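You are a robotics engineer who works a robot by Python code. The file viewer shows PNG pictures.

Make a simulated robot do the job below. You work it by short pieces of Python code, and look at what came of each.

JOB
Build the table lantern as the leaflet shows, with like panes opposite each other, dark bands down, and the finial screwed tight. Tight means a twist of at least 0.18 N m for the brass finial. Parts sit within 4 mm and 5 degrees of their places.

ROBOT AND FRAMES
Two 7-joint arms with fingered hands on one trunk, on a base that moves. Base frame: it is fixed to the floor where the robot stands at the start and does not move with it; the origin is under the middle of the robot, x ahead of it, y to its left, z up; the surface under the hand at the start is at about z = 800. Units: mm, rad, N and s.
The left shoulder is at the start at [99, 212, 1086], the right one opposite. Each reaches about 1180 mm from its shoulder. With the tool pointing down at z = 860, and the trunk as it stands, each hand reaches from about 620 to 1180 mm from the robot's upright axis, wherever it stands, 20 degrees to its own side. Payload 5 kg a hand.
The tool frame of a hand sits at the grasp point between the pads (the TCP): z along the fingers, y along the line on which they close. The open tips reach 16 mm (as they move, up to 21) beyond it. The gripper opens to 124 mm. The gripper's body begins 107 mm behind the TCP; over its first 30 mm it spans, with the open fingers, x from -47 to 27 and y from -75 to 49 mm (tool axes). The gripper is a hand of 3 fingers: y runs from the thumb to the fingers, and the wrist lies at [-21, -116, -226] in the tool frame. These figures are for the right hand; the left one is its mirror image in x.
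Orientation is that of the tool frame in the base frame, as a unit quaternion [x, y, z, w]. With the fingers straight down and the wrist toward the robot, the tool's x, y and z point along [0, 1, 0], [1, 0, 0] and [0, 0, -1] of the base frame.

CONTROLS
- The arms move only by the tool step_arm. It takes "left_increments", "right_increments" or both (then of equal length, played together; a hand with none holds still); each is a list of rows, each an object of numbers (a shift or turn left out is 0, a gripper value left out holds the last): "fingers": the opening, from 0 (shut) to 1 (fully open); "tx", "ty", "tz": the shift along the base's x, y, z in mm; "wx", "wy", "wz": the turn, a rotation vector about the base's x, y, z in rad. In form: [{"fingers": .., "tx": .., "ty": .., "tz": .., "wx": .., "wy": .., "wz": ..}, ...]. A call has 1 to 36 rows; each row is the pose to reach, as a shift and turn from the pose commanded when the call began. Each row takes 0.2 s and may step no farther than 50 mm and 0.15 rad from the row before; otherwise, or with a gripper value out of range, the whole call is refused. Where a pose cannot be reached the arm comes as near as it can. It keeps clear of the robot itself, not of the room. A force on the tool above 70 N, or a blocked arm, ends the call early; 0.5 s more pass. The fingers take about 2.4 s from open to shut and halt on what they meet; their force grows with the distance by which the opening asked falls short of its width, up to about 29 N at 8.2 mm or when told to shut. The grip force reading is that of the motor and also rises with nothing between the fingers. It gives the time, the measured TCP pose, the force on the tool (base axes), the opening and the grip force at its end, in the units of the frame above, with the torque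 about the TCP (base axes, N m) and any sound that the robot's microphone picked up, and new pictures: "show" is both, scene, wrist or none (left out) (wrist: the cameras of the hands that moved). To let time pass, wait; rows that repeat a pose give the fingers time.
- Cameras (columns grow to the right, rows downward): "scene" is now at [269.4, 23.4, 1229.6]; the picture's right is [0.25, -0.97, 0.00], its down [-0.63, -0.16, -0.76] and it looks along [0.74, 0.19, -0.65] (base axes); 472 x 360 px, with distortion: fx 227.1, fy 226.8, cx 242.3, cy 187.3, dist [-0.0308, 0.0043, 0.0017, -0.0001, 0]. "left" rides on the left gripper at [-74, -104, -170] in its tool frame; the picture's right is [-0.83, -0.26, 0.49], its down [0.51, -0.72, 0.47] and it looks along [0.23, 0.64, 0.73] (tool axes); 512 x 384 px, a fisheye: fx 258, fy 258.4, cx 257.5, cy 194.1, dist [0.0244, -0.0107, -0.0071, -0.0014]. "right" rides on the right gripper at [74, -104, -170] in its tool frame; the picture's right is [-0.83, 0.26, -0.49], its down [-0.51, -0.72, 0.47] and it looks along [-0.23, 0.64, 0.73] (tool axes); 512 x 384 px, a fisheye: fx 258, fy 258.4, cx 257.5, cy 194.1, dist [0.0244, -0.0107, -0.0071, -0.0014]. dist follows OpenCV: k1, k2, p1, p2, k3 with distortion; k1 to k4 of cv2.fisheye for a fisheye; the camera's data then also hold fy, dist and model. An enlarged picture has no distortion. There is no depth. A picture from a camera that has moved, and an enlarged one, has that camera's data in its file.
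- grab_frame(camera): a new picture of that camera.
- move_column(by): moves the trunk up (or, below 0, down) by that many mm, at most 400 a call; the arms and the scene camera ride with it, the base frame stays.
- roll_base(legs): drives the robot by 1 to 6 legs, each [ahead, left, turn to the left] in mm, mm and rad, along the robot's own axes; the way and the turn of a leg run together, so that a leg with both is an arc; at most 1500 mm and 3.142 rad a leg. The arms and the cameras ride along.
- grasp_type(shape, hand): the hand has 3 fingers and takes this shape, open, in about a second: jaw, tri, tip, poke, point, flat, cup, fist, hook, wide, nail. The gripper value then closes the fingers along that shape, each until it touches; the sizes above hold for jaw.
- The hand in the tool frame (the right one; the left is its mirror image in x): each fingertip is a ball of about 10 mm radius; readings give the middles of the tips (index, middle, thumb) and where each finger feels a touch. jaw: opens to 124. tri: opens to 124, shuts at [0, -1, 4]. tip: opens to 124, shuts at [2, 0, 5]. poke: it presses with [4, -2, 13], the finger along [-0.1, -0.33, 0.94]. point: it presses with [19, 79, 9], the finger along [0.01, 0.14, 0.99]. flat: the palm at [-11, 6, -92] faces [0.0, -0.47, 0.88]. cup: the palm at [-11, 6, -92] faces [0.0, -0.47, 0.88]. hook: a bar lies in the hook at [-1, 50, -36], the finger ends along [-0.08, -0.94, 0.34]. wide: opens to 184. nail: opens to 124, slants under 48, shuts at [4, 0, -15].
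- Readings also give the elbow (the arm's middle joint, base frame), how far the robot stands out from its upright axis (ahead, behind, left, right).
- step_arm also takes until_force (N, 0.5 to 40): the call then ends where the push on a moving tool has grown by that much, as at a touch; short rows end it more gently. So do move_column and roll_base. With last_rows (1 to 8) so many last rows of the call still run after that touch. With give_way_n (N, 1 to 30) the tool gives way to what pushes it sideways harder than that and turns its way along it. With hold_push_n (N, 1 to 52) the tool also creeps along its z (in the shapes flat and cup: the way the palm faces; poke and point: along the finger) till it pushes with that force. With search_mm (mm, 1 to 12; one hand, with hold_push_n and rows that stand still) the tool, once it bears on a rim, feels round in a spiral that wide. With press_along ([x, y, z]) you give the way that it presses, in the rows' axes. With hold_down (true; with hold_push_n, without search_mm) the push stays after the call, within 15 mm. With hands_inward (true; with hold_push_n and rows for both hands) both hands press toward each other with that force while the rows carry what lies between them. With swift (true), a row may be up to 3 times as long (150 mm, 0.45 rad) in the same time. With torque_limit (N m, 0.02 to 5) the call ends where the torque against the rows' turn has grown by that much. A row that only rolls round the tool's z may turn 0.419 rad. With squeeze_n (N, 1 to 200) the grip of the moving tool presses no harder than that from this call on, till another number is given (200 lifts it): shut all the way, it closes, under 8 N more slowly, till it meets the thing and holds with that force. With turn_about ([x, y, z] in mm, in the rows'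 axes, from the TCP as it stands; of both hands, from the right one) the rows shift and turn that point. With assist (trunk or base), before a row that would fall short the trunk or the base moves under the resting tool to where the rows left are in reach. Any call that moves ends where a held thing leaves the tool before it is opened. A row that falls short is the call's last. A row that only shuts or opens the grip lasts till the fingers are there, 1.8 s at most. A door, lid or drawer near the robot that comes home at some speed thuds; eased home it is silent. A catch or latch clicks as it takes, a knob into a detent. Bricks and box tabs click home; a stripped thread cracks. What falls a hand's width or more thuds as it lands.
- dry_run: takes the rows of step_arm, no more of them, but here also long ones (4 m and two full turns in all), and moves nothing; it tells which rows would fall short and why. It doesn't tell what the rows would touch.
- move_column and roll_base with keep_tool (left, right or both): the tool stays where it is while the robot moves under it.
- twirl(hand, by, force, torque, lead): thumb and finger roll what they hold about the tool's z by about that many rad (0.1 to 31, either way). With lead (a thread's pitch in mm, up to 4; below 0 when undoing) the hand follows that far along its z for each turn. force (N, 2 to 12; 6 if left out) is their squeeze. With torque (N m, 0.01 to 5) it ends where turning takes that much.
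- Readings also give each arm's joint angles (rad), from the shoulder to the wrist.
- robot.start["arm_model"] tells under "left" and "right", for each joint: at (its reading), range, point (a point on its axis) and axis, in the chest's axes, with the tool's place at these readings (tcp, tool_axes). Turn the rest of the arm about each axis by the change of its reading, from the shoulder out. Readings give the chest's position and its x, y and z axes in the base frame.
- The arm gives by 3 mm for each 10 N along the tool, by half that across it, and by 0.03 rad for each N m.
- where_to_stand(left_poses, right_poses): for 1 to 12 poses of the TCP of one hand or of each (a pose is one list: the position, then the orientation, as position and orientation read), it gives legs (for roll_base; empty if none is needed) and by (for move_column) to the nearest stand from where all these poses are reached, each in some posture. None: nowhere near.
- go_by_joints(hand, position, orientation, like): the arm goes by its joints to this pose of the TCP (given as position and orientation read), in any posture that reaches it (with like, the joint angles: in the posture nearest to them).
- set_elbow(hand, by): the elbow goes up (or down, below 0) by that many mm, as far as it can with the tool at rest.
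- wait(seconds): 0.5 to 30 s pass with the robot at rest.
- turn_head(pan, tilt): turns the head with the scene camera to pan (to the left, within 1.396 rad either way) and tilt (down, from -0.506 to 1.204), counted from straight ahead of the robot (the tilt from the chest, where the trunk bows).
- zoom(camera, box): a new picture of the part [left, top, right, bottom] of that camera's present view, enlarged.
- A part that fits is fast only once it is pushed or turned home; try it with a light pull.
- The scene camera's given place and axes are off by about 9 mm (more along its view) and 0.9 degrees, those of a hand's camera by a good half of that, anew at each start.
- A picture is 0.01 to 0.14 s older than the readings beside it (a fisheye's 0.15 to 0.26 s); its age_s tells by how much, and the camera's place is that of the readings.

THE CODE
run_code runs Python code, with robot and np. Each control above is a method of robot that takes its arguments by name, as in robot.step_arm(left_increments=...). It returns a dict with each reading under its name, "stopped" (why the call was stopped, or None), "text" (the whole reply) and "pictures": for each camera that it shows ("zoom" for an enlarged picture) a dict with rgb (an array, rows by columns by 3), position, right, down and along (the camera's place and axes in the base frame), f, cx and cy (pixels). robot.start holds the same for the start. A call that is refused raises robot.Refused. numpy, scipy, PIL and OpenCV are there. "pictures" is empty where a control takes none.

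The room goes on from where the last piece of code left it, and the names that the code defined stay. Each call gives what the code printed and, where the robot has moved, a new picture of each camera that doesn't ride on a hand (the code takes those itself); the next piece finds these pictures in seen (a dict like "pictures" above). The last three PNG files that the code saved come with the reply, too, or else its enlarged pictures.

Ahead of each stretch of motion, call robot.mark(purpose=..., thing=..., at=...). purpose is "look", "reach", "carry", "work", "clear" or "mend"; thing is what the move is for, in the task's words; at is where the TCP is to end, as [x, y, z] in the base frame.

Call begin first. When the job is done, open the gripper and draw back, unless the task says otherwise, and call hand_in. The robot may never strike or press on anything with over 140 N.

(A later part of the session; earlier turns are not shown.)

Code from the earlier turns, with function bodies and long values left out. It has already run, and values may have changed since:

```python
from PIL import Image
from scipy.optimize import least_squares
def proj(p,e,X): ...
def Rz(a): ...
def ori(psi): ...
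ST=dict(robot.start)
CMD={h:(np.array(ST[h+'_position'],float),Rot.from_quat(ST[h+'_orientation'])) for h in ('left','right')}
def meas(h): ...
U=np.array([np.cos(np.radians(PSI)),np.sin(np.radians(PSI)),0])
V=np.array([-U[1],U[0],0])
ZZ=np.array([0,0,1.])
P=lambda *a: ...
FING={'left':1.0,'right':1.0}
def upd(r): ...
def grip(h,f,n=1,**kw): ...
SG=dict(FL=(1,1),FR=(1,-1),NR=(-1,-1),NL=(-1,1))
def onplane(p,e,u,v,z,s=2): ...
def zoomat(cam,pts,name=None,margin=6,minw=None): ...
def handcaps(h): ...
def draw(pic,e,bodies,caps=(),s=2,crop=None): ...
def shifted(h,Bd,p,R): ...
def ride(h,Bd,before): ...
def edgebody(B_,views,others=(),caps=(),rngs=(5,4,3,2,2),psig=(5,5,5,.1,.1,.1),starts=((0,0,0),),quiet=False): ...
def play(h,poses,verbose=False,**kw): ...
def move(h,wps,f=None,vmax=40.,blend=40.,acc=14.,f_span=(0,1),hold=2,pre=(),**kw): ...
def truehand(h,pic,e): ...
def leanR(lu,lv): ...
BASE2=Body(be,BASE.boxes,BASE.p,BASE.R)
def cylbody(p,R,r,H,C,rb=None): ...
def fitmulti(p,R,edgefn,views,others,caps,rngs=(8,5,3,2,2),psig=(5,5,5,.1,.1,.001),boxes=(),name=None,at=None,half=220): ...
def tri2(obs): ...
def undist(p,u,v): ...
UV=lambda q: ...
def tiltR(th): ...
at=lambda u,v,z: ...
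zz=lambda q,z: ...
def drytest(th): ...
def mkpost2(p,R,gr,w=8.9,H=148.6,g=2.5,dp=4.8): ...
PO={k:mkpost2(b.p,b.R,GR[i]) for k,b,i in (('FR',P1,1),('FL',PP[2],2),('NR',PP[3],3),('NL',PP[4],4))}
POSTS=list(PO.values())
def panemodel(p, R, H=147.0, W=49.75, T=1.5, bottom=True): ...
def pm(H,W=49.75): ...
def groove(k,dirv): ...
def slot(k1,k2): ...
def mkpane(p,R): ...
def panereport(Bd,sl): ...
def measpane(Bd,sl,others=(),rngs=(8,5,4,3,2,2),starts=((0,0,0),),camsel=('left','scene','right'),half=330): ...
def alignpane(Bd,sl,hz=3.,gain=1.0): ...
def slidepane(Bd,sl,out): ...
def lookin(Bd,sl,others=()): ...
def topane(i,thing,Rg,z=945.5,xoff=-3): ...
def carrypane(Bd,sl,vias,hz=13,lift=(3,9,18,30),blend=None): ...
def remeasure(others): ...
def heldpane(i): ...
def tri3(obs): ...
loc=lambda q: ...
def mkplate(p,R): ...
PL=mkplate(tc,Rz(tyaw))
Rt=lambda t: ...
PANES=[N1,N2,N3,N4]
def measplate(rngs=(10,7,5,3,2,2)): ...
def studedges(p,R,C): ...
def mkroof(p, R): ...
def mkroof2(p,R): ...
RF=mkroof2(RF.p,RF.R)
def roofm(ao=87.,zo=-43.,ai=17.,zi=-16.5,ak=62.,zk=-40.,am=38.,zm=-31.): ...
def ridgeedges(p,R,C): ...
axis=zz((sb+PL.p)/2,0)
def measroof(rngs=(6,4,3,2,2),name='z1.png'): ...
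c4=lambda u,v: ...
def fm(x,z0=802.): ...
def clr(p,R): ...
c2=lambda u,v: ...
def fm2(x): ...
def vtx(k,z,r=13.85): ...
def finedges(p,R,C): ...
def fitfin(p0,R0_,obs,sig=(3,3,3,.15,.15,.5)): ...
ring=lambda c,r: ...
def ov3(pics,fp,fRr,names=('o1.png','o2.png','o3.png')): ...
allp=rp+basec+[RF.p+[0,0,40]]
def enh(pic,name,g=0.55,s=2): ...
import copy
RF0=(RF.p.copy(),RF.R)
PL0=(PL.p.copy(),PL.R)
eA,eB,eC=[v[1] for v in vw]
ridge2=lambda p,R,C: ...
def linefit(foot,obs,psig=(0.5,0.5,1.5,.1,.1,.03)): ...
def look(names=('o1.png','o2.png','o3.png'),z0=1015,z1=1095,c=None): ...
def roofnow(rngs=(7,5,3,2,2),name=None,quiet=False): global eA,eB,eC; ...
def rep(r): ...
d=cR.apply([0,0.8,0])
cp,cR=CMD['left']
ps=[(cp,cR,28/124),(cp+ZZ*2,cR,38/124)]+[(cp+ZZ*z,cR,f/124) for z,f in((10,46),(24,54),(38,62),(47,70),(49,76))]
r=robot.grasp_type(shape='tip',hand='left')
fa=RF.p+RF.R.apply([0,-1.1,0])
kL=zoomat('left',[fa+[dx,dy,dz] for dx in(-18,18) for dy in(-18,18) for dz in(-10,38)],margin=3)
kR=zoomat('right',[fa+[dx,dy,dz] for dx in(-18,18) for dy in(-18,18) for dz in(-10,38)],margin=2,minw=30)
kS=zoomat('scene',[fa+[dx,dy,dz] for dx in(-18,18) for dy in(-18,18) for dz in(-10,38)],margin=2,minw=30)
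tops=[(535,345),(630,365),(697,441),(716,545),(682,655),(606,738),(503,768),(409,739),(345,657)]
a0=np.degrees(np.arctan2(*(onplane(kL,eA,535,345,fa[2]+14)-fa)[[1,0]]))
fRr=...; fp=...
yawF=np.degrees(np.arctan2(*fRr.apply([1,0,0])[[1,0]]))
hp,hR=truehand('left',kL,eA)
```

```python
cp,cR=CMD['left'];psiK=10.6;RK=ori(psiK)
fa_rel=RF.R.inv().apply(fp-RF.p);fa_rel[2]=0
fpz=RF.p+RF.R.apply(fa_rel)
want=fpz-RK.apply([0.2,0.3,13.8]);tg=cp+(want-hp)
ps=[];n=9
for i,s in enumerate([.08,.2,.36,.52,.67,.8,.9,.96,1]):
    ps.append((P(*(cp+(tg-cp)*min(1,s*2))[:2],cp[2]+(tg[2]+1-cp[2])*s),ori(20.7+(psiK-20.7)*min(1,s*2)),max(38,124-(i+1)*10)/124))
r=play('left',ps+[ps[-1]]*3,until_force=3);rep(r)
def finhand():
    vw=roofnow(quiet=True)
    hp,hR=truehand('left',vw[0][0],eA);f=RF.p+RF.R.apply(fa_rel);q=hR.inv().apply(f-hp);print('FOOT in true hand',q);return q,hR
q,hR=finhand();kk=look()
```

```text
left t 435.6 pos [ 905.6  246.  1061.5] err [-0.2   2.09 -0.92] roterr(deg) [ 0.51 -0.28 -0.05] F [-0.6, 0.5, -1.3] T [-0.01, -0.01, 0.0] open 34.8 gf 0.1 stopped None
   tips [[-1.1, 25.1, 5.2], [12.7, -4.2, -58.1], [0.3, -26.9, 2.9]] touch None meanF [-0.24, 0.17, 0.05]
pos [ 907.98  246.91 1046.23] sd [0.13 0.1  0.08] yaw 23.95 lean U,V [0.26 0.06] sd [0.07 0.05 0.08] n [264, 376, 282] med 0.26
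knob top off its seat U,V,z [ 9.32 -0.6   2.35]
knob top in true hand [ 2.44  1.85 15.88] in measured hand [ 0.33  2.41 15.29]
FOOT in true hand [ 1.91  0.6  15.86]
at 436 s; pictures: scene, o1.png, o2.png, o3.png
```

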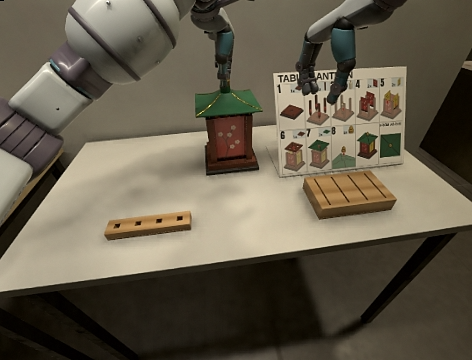

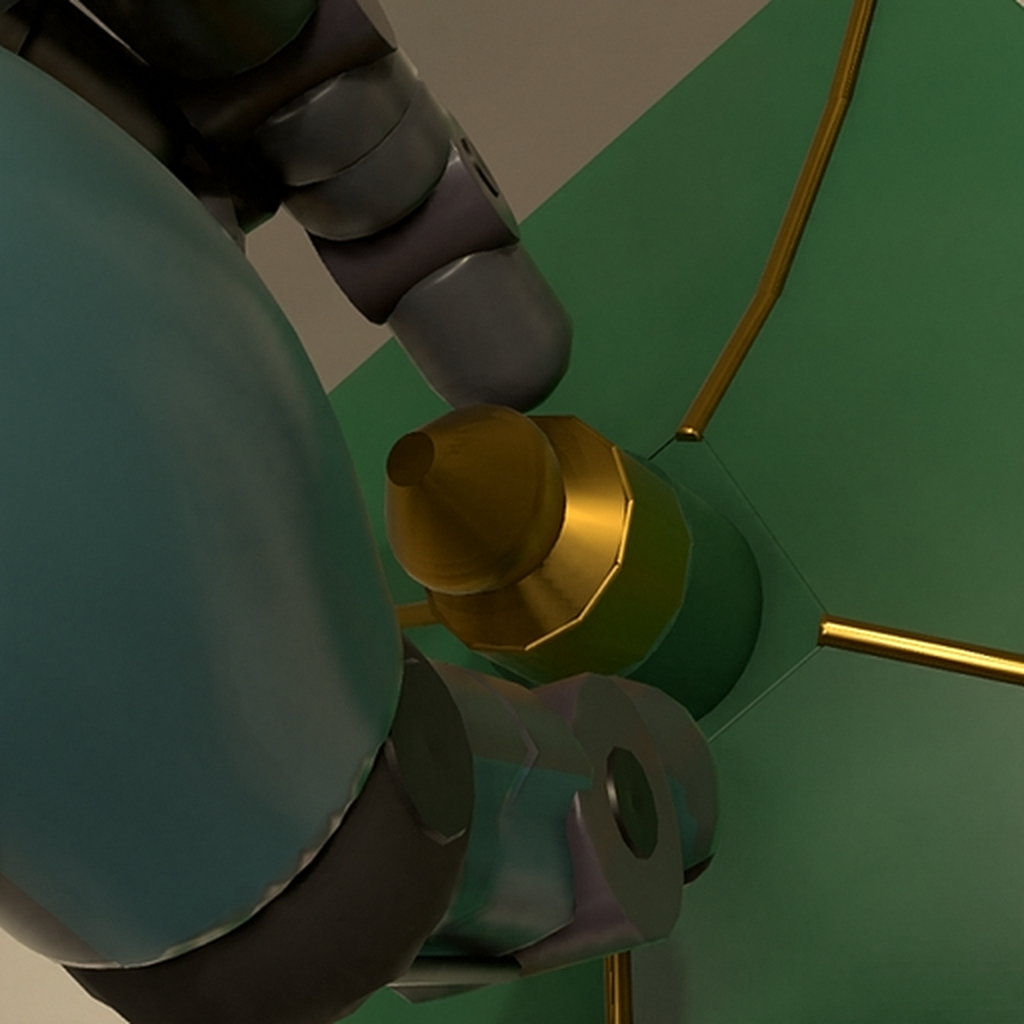

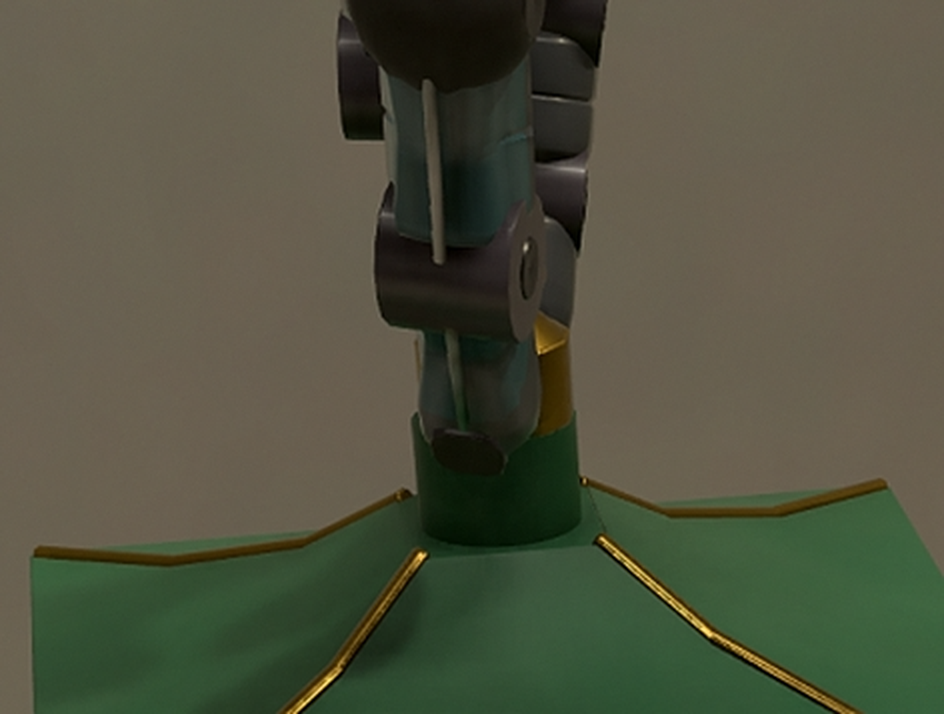

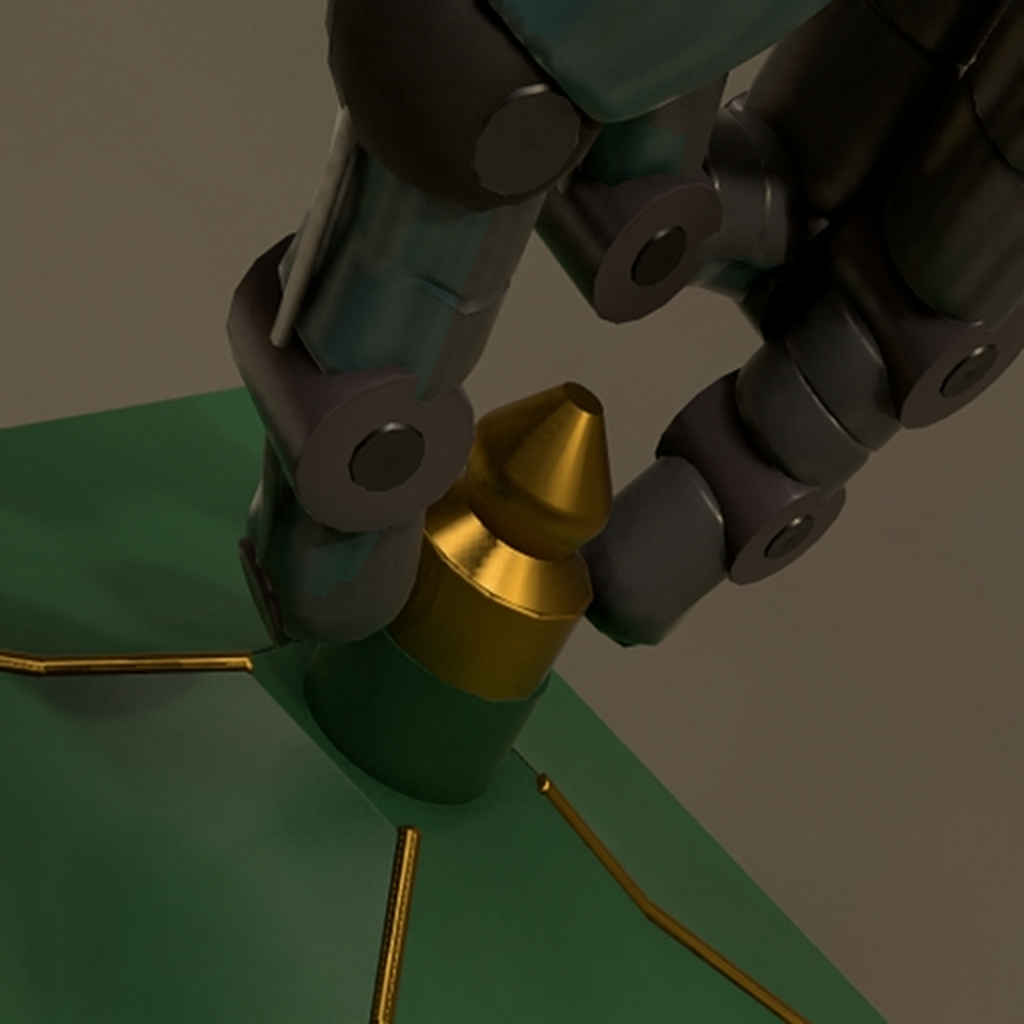

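```python
def inhandfit(pic,tops,tip,z=None):
    f=RF.p+RF.R.apply(fa_rel)
    a0=np.degrees(np.arctan2(*(onplane(pic,eA,*tops[0],f[2]+14)-f)[[1,0]]))
    p_,R_=fitfin(f,Rz(a0),[(pic,eA,[vtx(k,14) for k in range(len(tops))]+[P(0,0,36)],tops+[tip])],sig=(3,3,.05,.002,.002,.5))
    hp,hR=truehand('left',pic,eA);q=hR.inv().apply(p_-hp);print('foot in hand by the hand camera',q);return q
q2=inhandfit(kk[0],[(576,417),(615,447),(631,500),(622,563),(585,618),(527,651)],(410,459))
```

```text
foot [ 907.63  244.72 1046.23] sd [0.09 0.08 0.05] lean x,y [0.02 0.03] sd [0.11 0.11] yaw -33.8 max 1.77
foot in hand by the hand camera [ 0.35  1.11 15.86]
at 436 s; pictures: none, as the robot has not moved
```

```python
cp,cR=CMD['left'];d=cR.apply([0.3,0.8,2.3])
r=play('left',[(cp+d,cR,35/124),(cp+d,cR,31.5/124),(cp+d,cR,31.5/124)],squeeze_n=10)
r=grip('left',0.0,1,squeeze_n=10);rep(r)
r=grip('left',0.0,3);rep(r)
```

```text
left t 436.9 pos [ 907.4  244.8 1058.9] err [ 0.87  0.45 -1.22] roterr(deg) [ 0.51 -0.28 -0.05] F [-0.4, 0.0, -0.9] T [-0.03, -0.03, -0.01] open 30.0 gf 0.0 stopped None
left_touch: [[-3.3, 12.9, 4.6], -, [1.2, -12.1, 3.6]]
left t 438.2 pos [ 907.3  244.9 1058.4] err [ 0.77  0.55 -1.72] roterr(deg) [ 0.51 -0.28  0.02] F [-0.1, 0.3, 0.5] T [0.01, 0.0, 0.05] open 22.5 gf 10.3 stopped None
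   tips [[-2.2, 20.2, 4.7], [12.1, -4.5, -63.6], [-0.7, -22.5, 2.9]] touch [[-3.3, 12.9, 4.6], None, [1.2, -12.1, 3.6]] meanF [0.19, -0.04, 0.32]
left_touch: [[-2.5, 12.8, 4.6], -, [1.6, -13.4, 2.5]]
left t 439.0 pos [ 907.3  244.9 1058.4] err [ 0.77  0.55 -1.72] roterr(deg) [ 0.51 -0.28  0.02] F [0.8, 0.7, 0.2] T [0.01, -0.05, 0.06] open 22.5 gf 10.5 stopped None
   tips [[-2.2, 20.2, 4.7], [12.5, -4.2, -70.9], [-0.7, -22.5, 2.9]] touch [[-2.5, 12.8, 4.6], None, [1.6, -13.4, 2.5]] meanF [0.06, 0.32, 0.47]
at 439 s; pictures: scene
```

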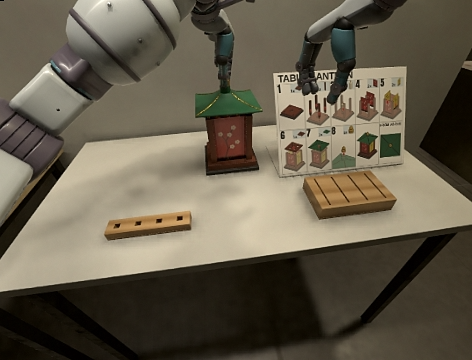

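```python
cp,cR=CMD['left'];b4=meas('left')
r=play('left',[(cp+ZZ*z,cR,None) for z in(1.5,3,5,7,9,11,13,15,16,16,16,16)],until_force=10);rep(r)
ride('left',RF,b4)
nl=zoomat('scene',[at(-52,52,990)+d for d in(P(0,32,22),P(0,-32,-22))],margin=1,minw=30)
nr=zoomat('scene',[at(-52,-52,990)+d for d in(P(0,32,22),P(0,-32,-22))],margin=1,minw=30)
wS=zoomat('scene',allp,margin=5);wR=zoomat('right',allp,margin=8)
q,hR=finhand()
enh(wS,'o1.png',0.7);enh(wR,'o2.png',0.7)
M=Image.new('RGB',(1888,714));M.paste(enh(nl,None),(0,0));M.paste(enh(nr,None),(944,0));M.save('o3.png')
```

```text
left_touch: [[-2.7, 13.1, 4.7], -, [1.2, -12.3, 2.8]]
left t 441.7 pos [ 907.4  247.  1074.6] err [ 0.87  2.65 -1.52] roterr(deg) [ 0.43 -0.2  -0.14] F [0.4, 0.4, -3.6] T [0.01, -0.02, -0.01] open 22.2 gf 9.8 stopped None
   tips [[-2.2, 20.2, 4.7], [12.3, -3.1, -71.3], [-0.5, -20.9, 3.1]] touch [[-2.7, 13.1, 4.7], None, [1.2, -12.3, 2.8]] meanF [0.25, 0.0, -3.98]
pos [ 908.86  247.78 1061.07] sd [0.14 0.11 0.08] yaw 22.78 lean U,V [1.29 1.55] sd [0.08 0.06 0.09] n [270, 282, 205] med 0.46
knob top off its seat U,V,z [10.47 -0.14 17.2 ]
knob top in true hand [ 0.99 -0.17 14.66] in measured hand [ 0.42  1.51 13.54]
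FOOT in true hand [ 0.49 -1.43 14.61]
at 442 s; pictures: scene, o1.png, o2.png, o3.png
```

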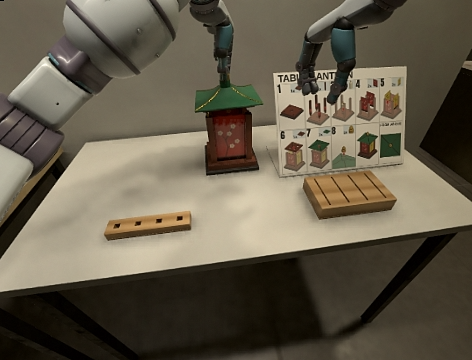

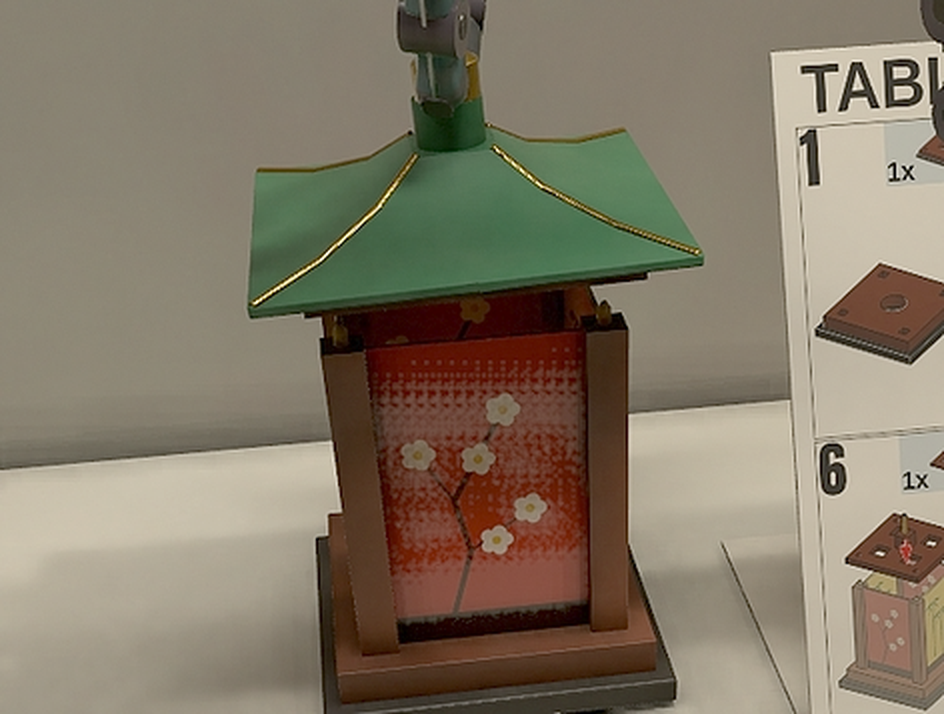

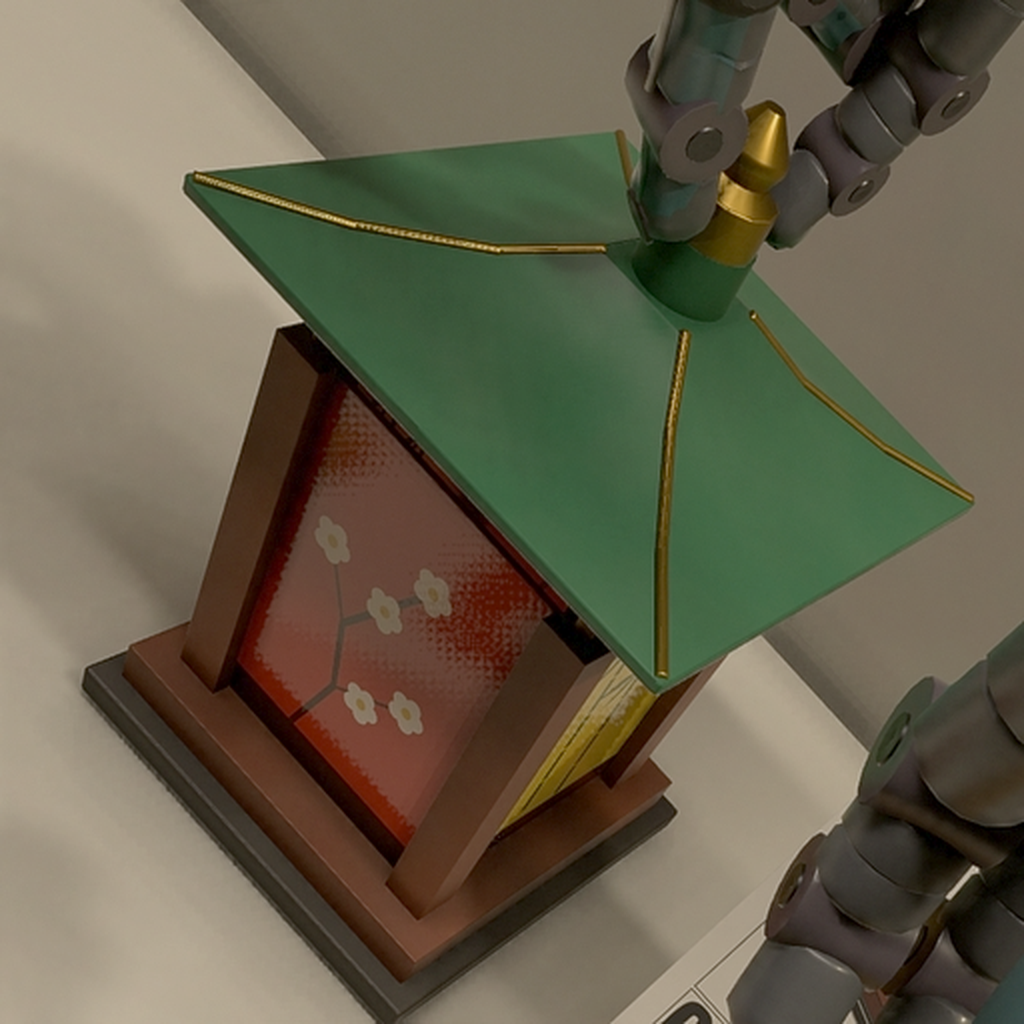

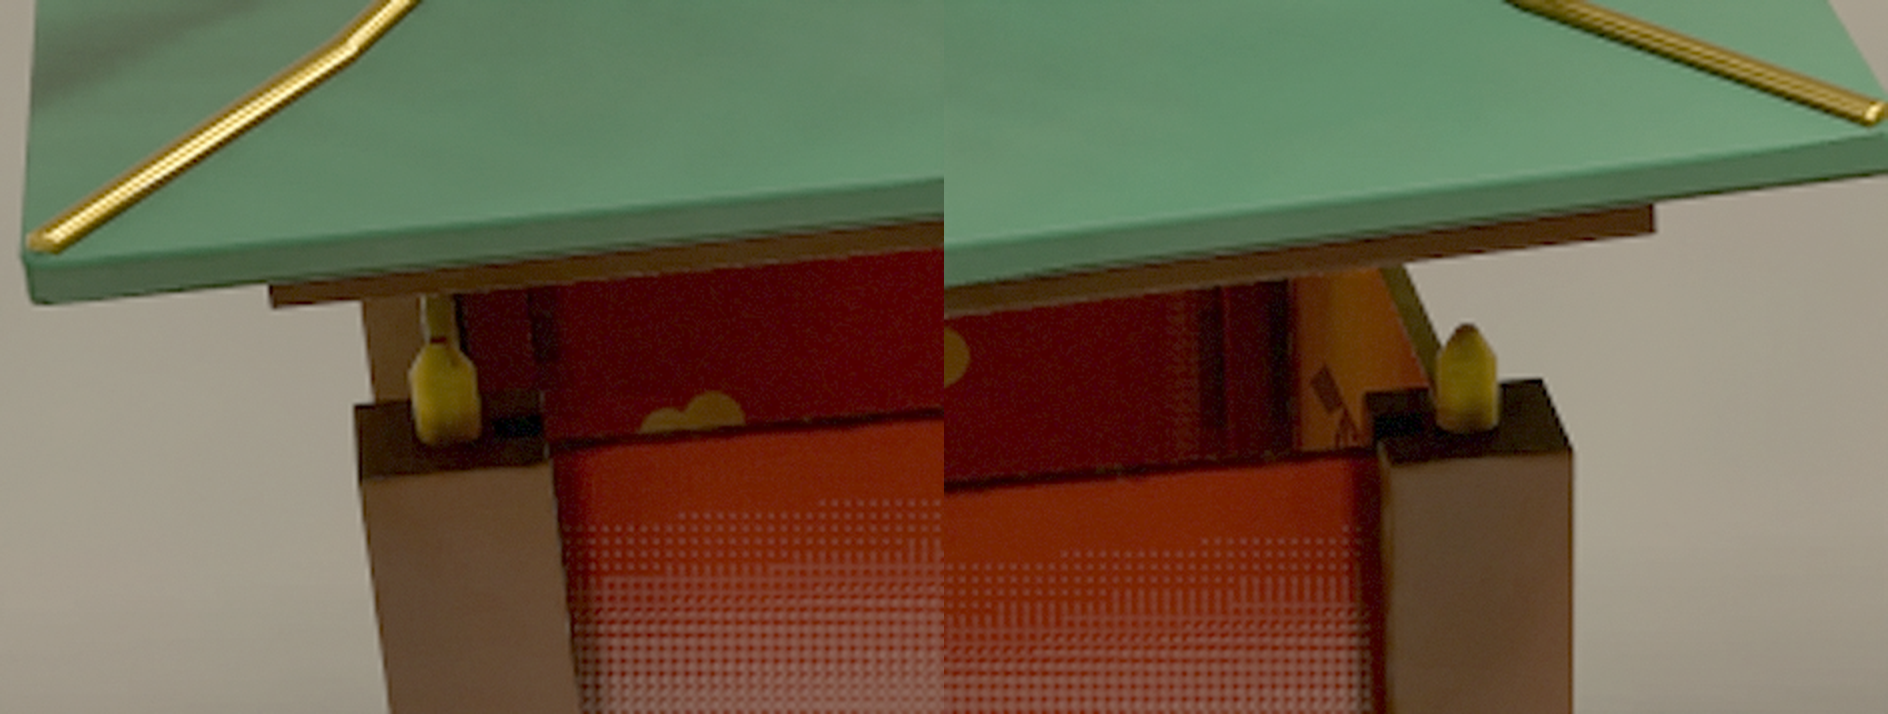

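```python
caps=handcaps('left')+handcaps('right')
print('NL',[UV(onplane(nl,eB,*a,985.2)) for a in((360,479),(550,466),(356,405))])
print('NR',[UV(onplane(nr,eB,a[0]-944,a[1],985.2)) for a in((1391,463),(1573,451),(1541,380),(1367,394))])
bod=[BASE2]+POSTS+PANES+[PL,RF]
def gam(pic,g=0.55):
    q=dict(pic);q['rgb']=(255*(pic['rgb']/255.)**g).astype(np.uint8);return q
ns_=zoomat('scene',[at(-55,v,z) for v in(-80,80) for z in(900,1005)],margin=1)
rs_=zoomat('right',[at(u,-55,z) for u in(-70,70) for z in(830,985)],margin=2)
rn_=zoomat('right',[at(-60,v,z) for v in(-70,70) for z in(830,985)],margin=2)
draw(gam(ns_),eB,bod,caps).save('o1.png');draw(gam(rs_),eC,bod,caps).save('o2.png');draw(gam(rn_),eC,bod,caps).save('o3.png')
for k in('NL','NR','FR','FL'):
    B_=copy.deepcopy(PO[k]);print(k,end=' ')
    try:
        edgebody(B_,[(ns_,eB),(rs_,eC),(rn_,eC)],[b for b in bod if b is not PO[k]],caps,psig=(.5,.5,.5,.05,.05,.02));print('   top',UV(B_.p+B_.R.apply([0,0,150])))
    except Exception as ex: print(ex)
```

```text
NL [array([-64.67,  63.02, 985.2 ]), array([-65.38,  45.36, 985.2 ]), array([-47.85,  62.97, 985.2 ])]
NR [array([-64.16, -46.94, 985.2 ]), array([-64.95, -64.34, 985.2 ]), array([-47.95, -64.27, 985.2 ]), array([-47.81, -47.21, 985.2 ])]
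NL pos [827.17 272.34 835.07] sd [0.19 0.25 0.23] yaw 113.93 lean U,V [-0.51 -0.23] sd [0.12 0.12 0.43] n [103, 114] med 0.47
   top [-56.63  54.39 985.06]
NR pos [869.87 170.96 835.36] sd [0.14 0.13 0.2 ] yaw 22.98 lean U,V [0.24 0.2 ] sd [0.06 0.07 0.28] n [91, 128, 129] med 0.25
   top [-54.78 -54.5  985.36]
FR pos [971.75 214.72 835.  ] sd [0.34 0.26 0.41] yaw 22.7 lean U,V [-1.18 -0.27] sd [0.22 0.44 0.43] n [12, 61, 56] med 0.26
   top [ 52.37 -55.05 984.96]
FL pos [928.52 315.48 834.53] sd [0.48 0.49 0.5 ] yaw 23.27 lean U,V [ 0.38 -0.13] sd [0.44 1.09 1.11] n [13, 3, 4] med 0.41
   top [ 55.84  54.95 984.53]
at 442 s; pictures: o1.png, o2.png, o3.png
```

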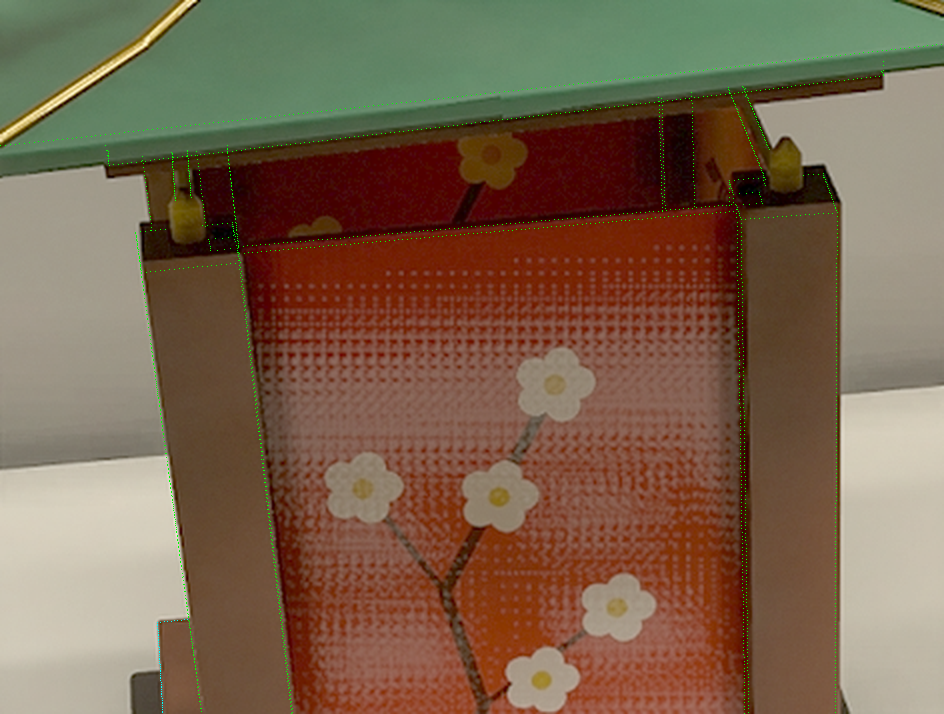

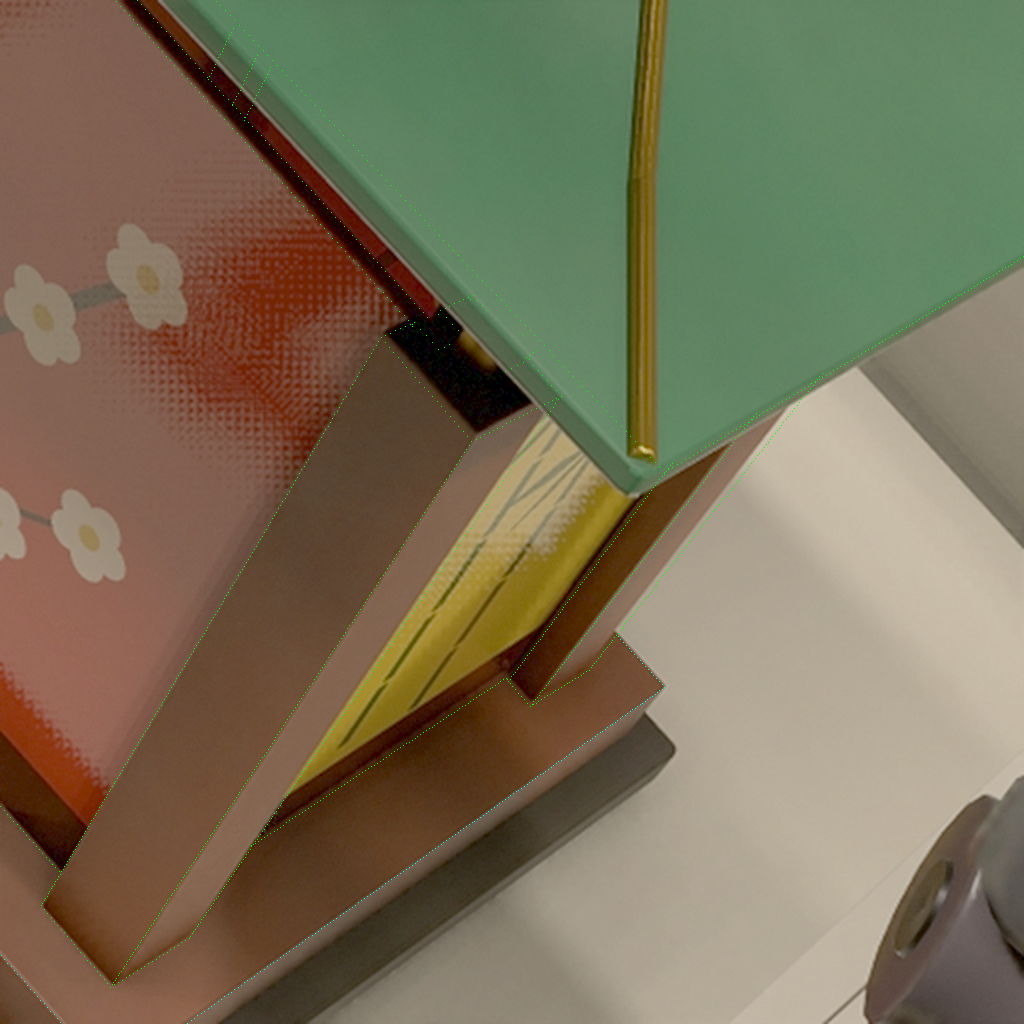

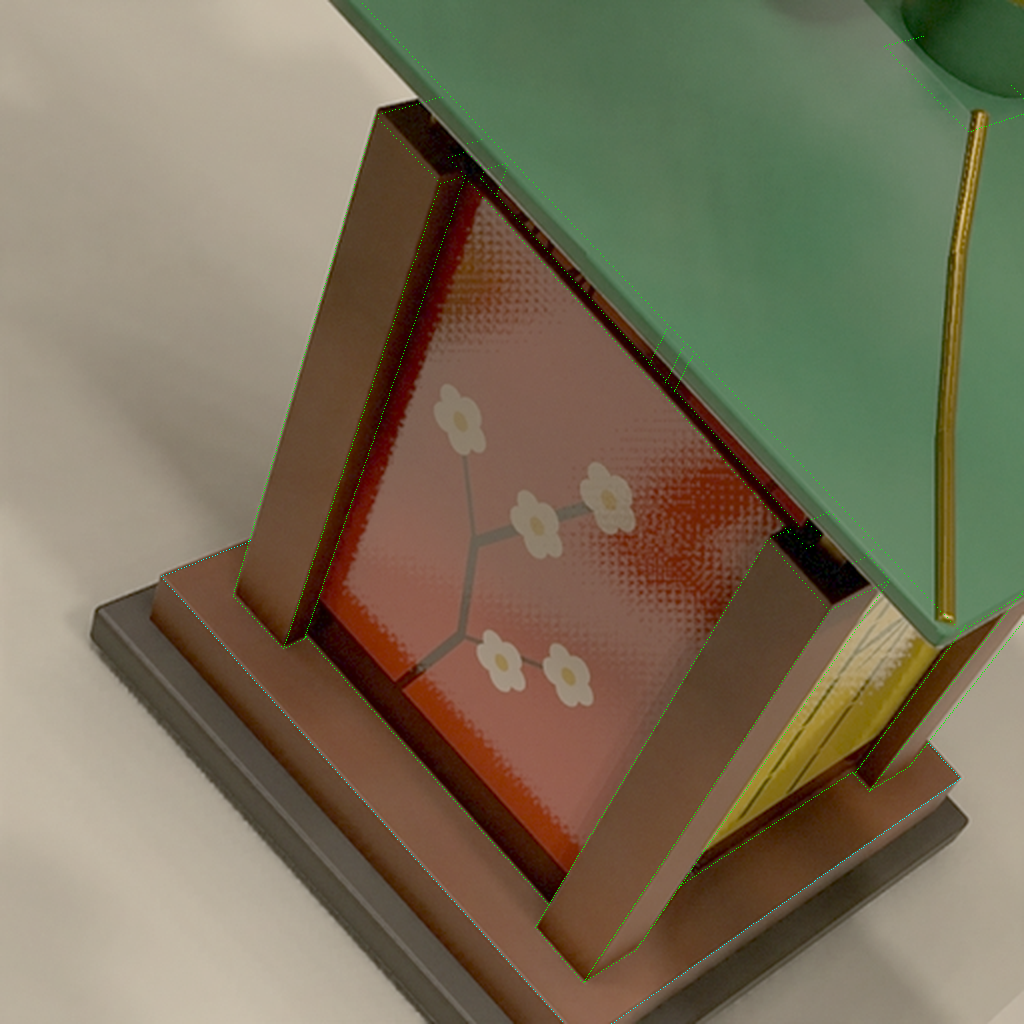

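```python
relPL=np.array([-0.85,-0.8,0])+np.array([0,0,(PL0[0]-RF0[0])[2]])
def plate():
    PL.R=RF.R*RF0[1].inv()*PL0[1];PL.p=RF.p+RF.R.apply(relPL)
    for k,(a,b) in SG.items(): print('  ',k,'hole mouth - pin',UV(PL.p+PL.R.apply([55.1*a,55.1*b,-9.8]))-UV(zz(axis+55.1*a*U+55.1*b*V,985.3)))
plate()
tp,tR=shifted('left',PL,zz(axis,999+9.8),Rz(22.9))
print(tp-CMD['left'][0],np.degrees((tR*CMD['left'][1].inv()).as_rotvec()))
b4=meas('left')
r=move('left',[(tp,tR)],vmax=4,acc=1.5,hold=3);rep(r);ride('left',RF,b4)
q,hR=finhand();plate()
nl=zoomat('scene',[at(-52,52,990)+d for d in(P(0,32,22),P(0,-32,-22))],margin=1,minw=30)
nr=zoomat('scene',[at(-52,-52,990)+d for d in(P(0,32,22),P(0,-32,-22))],margin=1,minw=30)
def both(nl,nr,name='o3.png'):
    M=Image.new('RGB',(1888,714));M.paste(draw(gam(nl),eB,[PL,RF],()),(0,0));M.paste(draw(gam(nr),eB,[PL,RF],()),(944,0));M.save(name)
both(nl,nr)
```

```text
FL hole mouth - pin [ 8.1  -0.61 14.51]
   FR hole mouth - pin [ 9.65 -0.56 17.58]
   NR hole mouth - pin [ 9.69 -2.03 20.16]
   NL hole mouth - pin [ 8.14 -2.09 17.09]
[-9.45 -4.74 -3.61] [ 2.   -0.6  -0.79]
left_touch: [[-3.7, 13.1, 4.4], -, [0.3, -13.7, 2.9]]
left t 444.1 pos [ 898.8  240.3 1071.4] err [ 1.71  0.7  -1.11] roterr(deg) [ 0.1  -0.1  -0.16] F [0.3, -0.2, -3.8] T [0.02, 0.02, 0.03] open 22.3 gf 10.4 stopped None
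   tips [[-2.2, 20.2, 4.7], [12.3, -3.1, -71.3], [-0.5, -21.3, 3.1]] touch [[-3.7, 13.1, 4.4], None, [0.3, -13.7, 2.9]] meanF [-0.05, -0.15, -4.45]
pos [ 899.88  241.09 1057.11] sd [0.14 0.1  0.08] yaw 22.14 lean U,V [0.96 0.59] sd [0.07 0.05 0.09] n [272, 376, 282] med 0.46
knob top off its seat U,V,z [-0.4  -2.81 13.23]
knob top in true hand [-0.17  1.21 14.62] in measured hand [ 0.11  0.93 14.33]
FOOT in true hand [-0.67 -0.05 14.55]
   FL hole mouth - pin [-1.79 -2.89 11.75]
   FR hole mouth - pin [-1.53 -2.88 13.  ]
   NR hole mouth - pin [-1.51 -3.13 14.9 ]
   NL hole mouth - pin [-1.78 -3.13 13.65]
at 444 s; pictures: scene, o3.png
```

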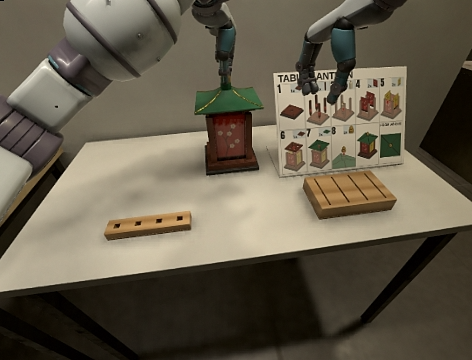

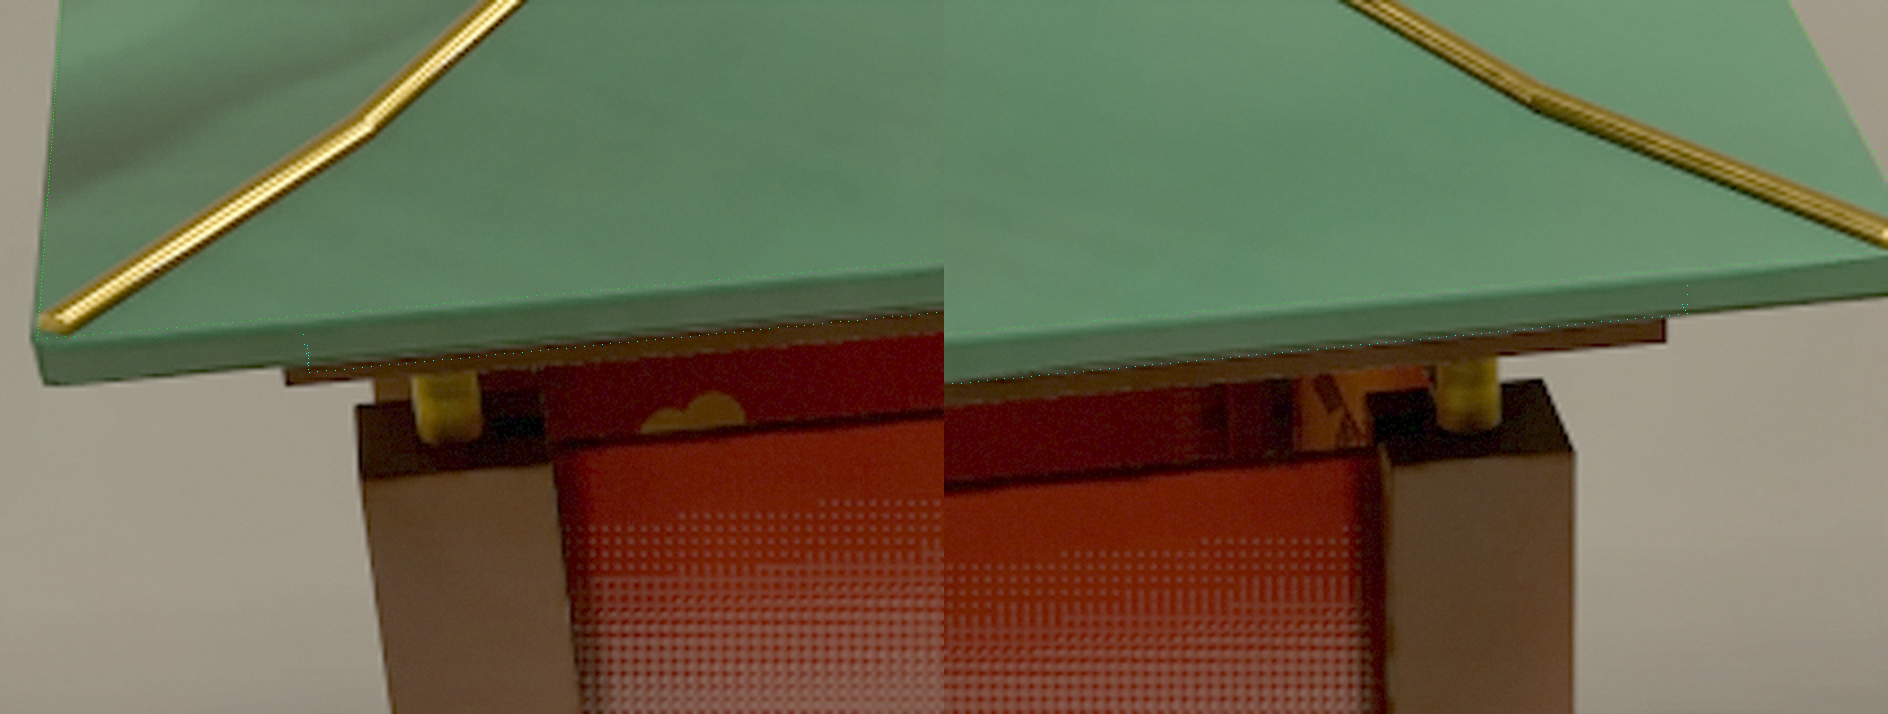

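```python
def plateyaw(obs):
    def res(x):
        R=Rz(x[0])*RF.R*RF0[1].inv()*PL0[1];p=RF.p+RF.R.apply(relPL+[0,x[2],x[1]])
        return np.concatenate([(proj(pic,eB,(p+R.apply(q))[None])[0]-c2(*uv))/1.0 for pic,q,uv in obs]+[[x[2]/0.4]])
    s=least_squares(res,[0,0,0]);print('plate yaw vs model, dz, dV',s.x,s.fun.round(1));return s.x
x=plateyaw([(nl,[-69.9,69.9,-9.8],(286,386)),(nr,[-69.9,-69.9,-9.8],(1665-944,341))])
dYaw=x[0];relPL=relPL+[0,x[2],0]
def plate():
    PL.R=Rz(dYaw)*RF.R*RF0[1].inv()*PL0[1];PL.p=RF.p+RF.R.apply(relPL)
    o=[UV(PL.p+PL.R.apply([55.1*a,55.1*b,-9.8]))-UV(zz(axis+55.1*a*U+55.1*b*V,985.3)) for a,b in SG.values()]
    for k,q in zip(SG,o): print('  ',k,'hole mouth - pin',q)
    y=np.degrees(np.arctan2(*PL.R.apply([1,0,0])[[1,0]]));print('  plate yaw',y);return np.mean(o,0),y
o,y=plate()
cp,cR=CMD['left'];b4=meas('left');dy=22.9-y
tp=cp-o[0]*U-o[1]*V+[0,0,0.5]
r=move('left',[(tp,Rz(dy)*cR)],vmax=4,acc=1.5,hold=3);rep(r);ride('left',RF,b4)
q,hR=finhand();o,y=plate()
nl=zoomat('scene',[at(-52,52,990)+d for d in(P(0,32,22),P(0,-32,-22))],margin=1,minw=30)
nr=zoomat('scene',[at(-52,-52,990)+d for d in(P(0,32,22),P(0,-32,-22))],margin=1,minw=30)
both(nl,nr)
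```

```text
plate yaw vs model, dz, dV [-1.52 -1.79  0.43] [ 0.1 -0.5  0.4  0.5  1.1]
   FL hole mouth - pin [-0.35 -3.93 11.74]
   FR hole mouth - pin [-3.   -3.89 13.  ]
   NR hole mouth - pin [-2.95 -1.22 14.9 ]
   NL hole mouth - pin [-0.3  -1.26 13.65]
  plate yaw 21.511383526882394
left_touch: [[-3.5, 13.1, 5.0], -, [0.6, -13.8, 3.2]]
left t 445.8 pos [ 898.2  243.2 1069.3] err [ 0.6   0.58 -3.71] roterr(deg) [ 0.08  0.04 -0.08] F [1.3, 0.1, -4.3] T [0.02, -0.01, 0.04] open 19.1 gf 10.1 stopped None
   tips [[-2.2, 20.2, 4.7], [12.1, -3.3, -72.2], [-0.2, -21.9, 3.9]] touch [[-3.5, 13.1, 5.0], None, [0.6, -13.8, 3.2]] meanF [-0.17, -0.02, -4.38]
pos [ 898.65  244.6  1055.09] sd [0.14 0.11 0.08] yaw 23.72 lean U,V [-0.23  0.26] sd [0.08 0.06 0.09] n [271, 330, 282] med 0.39
knob top off its seat U,V,z [-0.17  0.91 11.21]
knob top in true hand [-0.31  0.72 15.9 ] in measured hand [ 0.81  0.48 14.26]
FOOT in true hand [-0.82 -0.54 15.87]
   FL hole mouth - pin [-0.37  1.64 11.14]
   FR hole mouth - pin [-0.    1.64 11.78]
   NR hole mouth - pin [-0.    1.27 11.4 ]
   NL hole mouth - pin [-0.37  1.26 10.76]
  plate yaw 23.09403080310339
at 446 s; pictures: scene, o3.png
```

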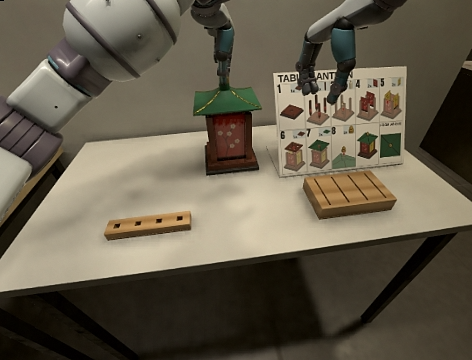

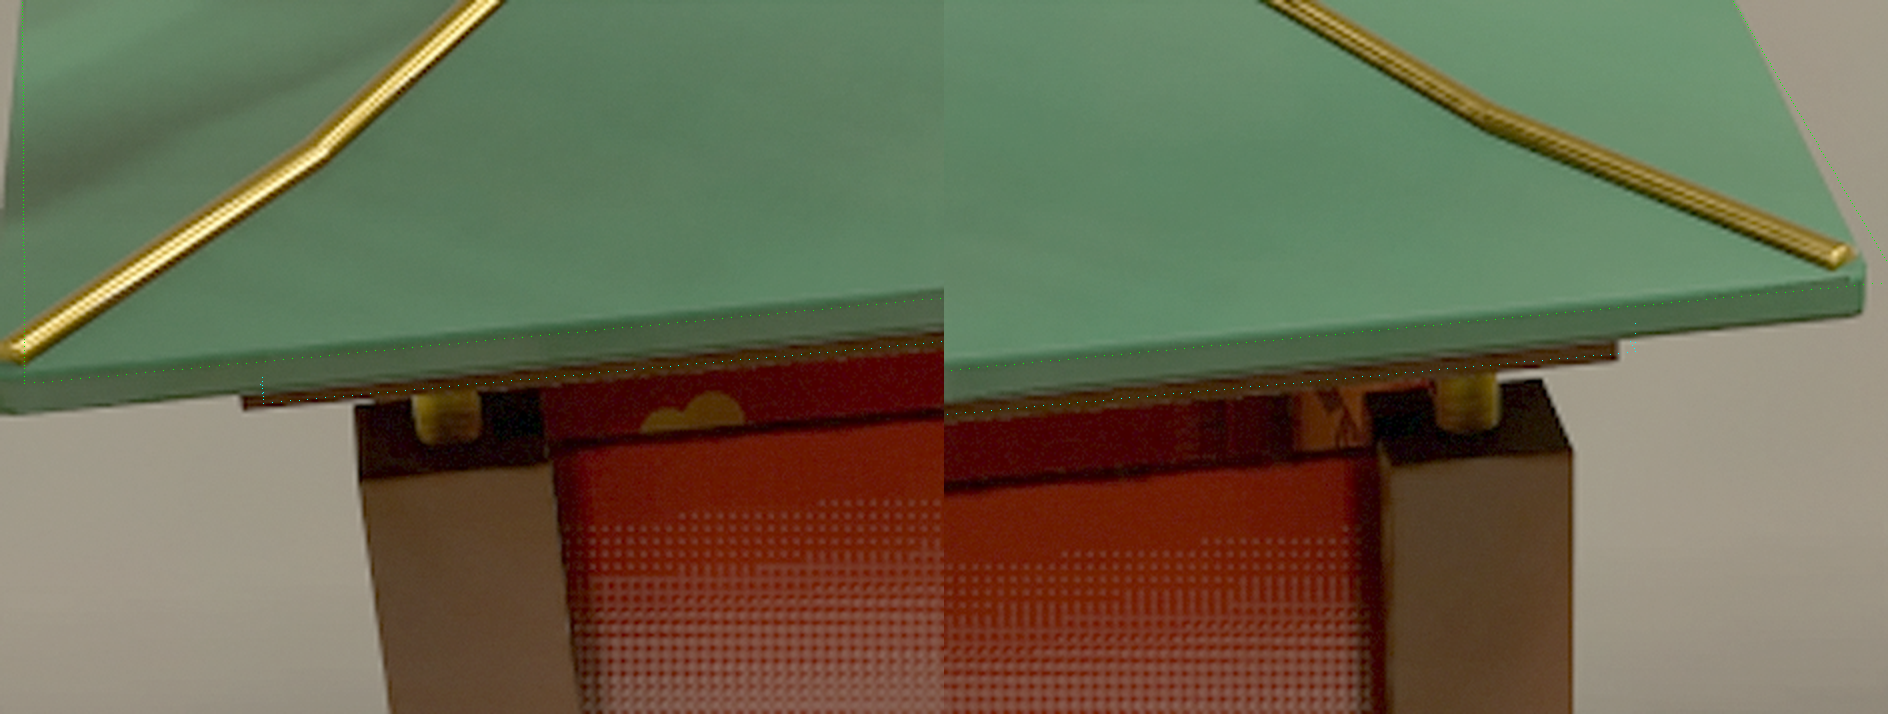

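```python
q,hR=finhand();o,y=plate()
nl=zoomat('scene',[at(-52,52,990)+d for d in(P(0,40,22),P(0,-32,-22))],margin=1,minw=30)
nr=zoomat('scene',[at(-52,-52,990)+d for d in(P(0,32,22),P(0,-40,-22))],margin=1,minw=30)
both(nl,nr)
kL=zoomat('left',[RF.p+[dx,dy,dz] for dx in(-30,30) for dy in(-30,30) for dz in(-30,50)],margin=3);enh(kL,'o1.png',0.7)
kR=zoomat('right',[RF.p+[dx,dy,dz] for dx in(-30,30) for dy in(-30,30) for dz in(-30,50)],margin=3);enh(kR,'o2.png',0.7)
```

```text
pos [ 898.61  244.73 1055.12] sd [0.14 0.11 0.08] yaw 23.76 lean U,V [-0.23  0.27] sd [0.08 0.06 0.09] n [271, 341, 282] med 0.49
knob top off its seat U,V,z [-0.16  1.04 11.24]
knob top in true hand [-0.16  0.7  15.87] in measured hand [ 0.94  0.46 14.23]
FOOT in true hand [-0.67 -0.56 15.83]
   FL hole mouth - pin [-0.4   1.8  11.16]
   FR hole mouth - pin [ 0.04  1.8  11.82]
   NR hole mouth - pin [ 0.05  1.36 11.44]
   NL hole mouth - pin [-0.4   1.35 10.79]
  plate yaw 23.132149525500687
at 446 s; pictures: o3.png, o1.png, o2.png
```

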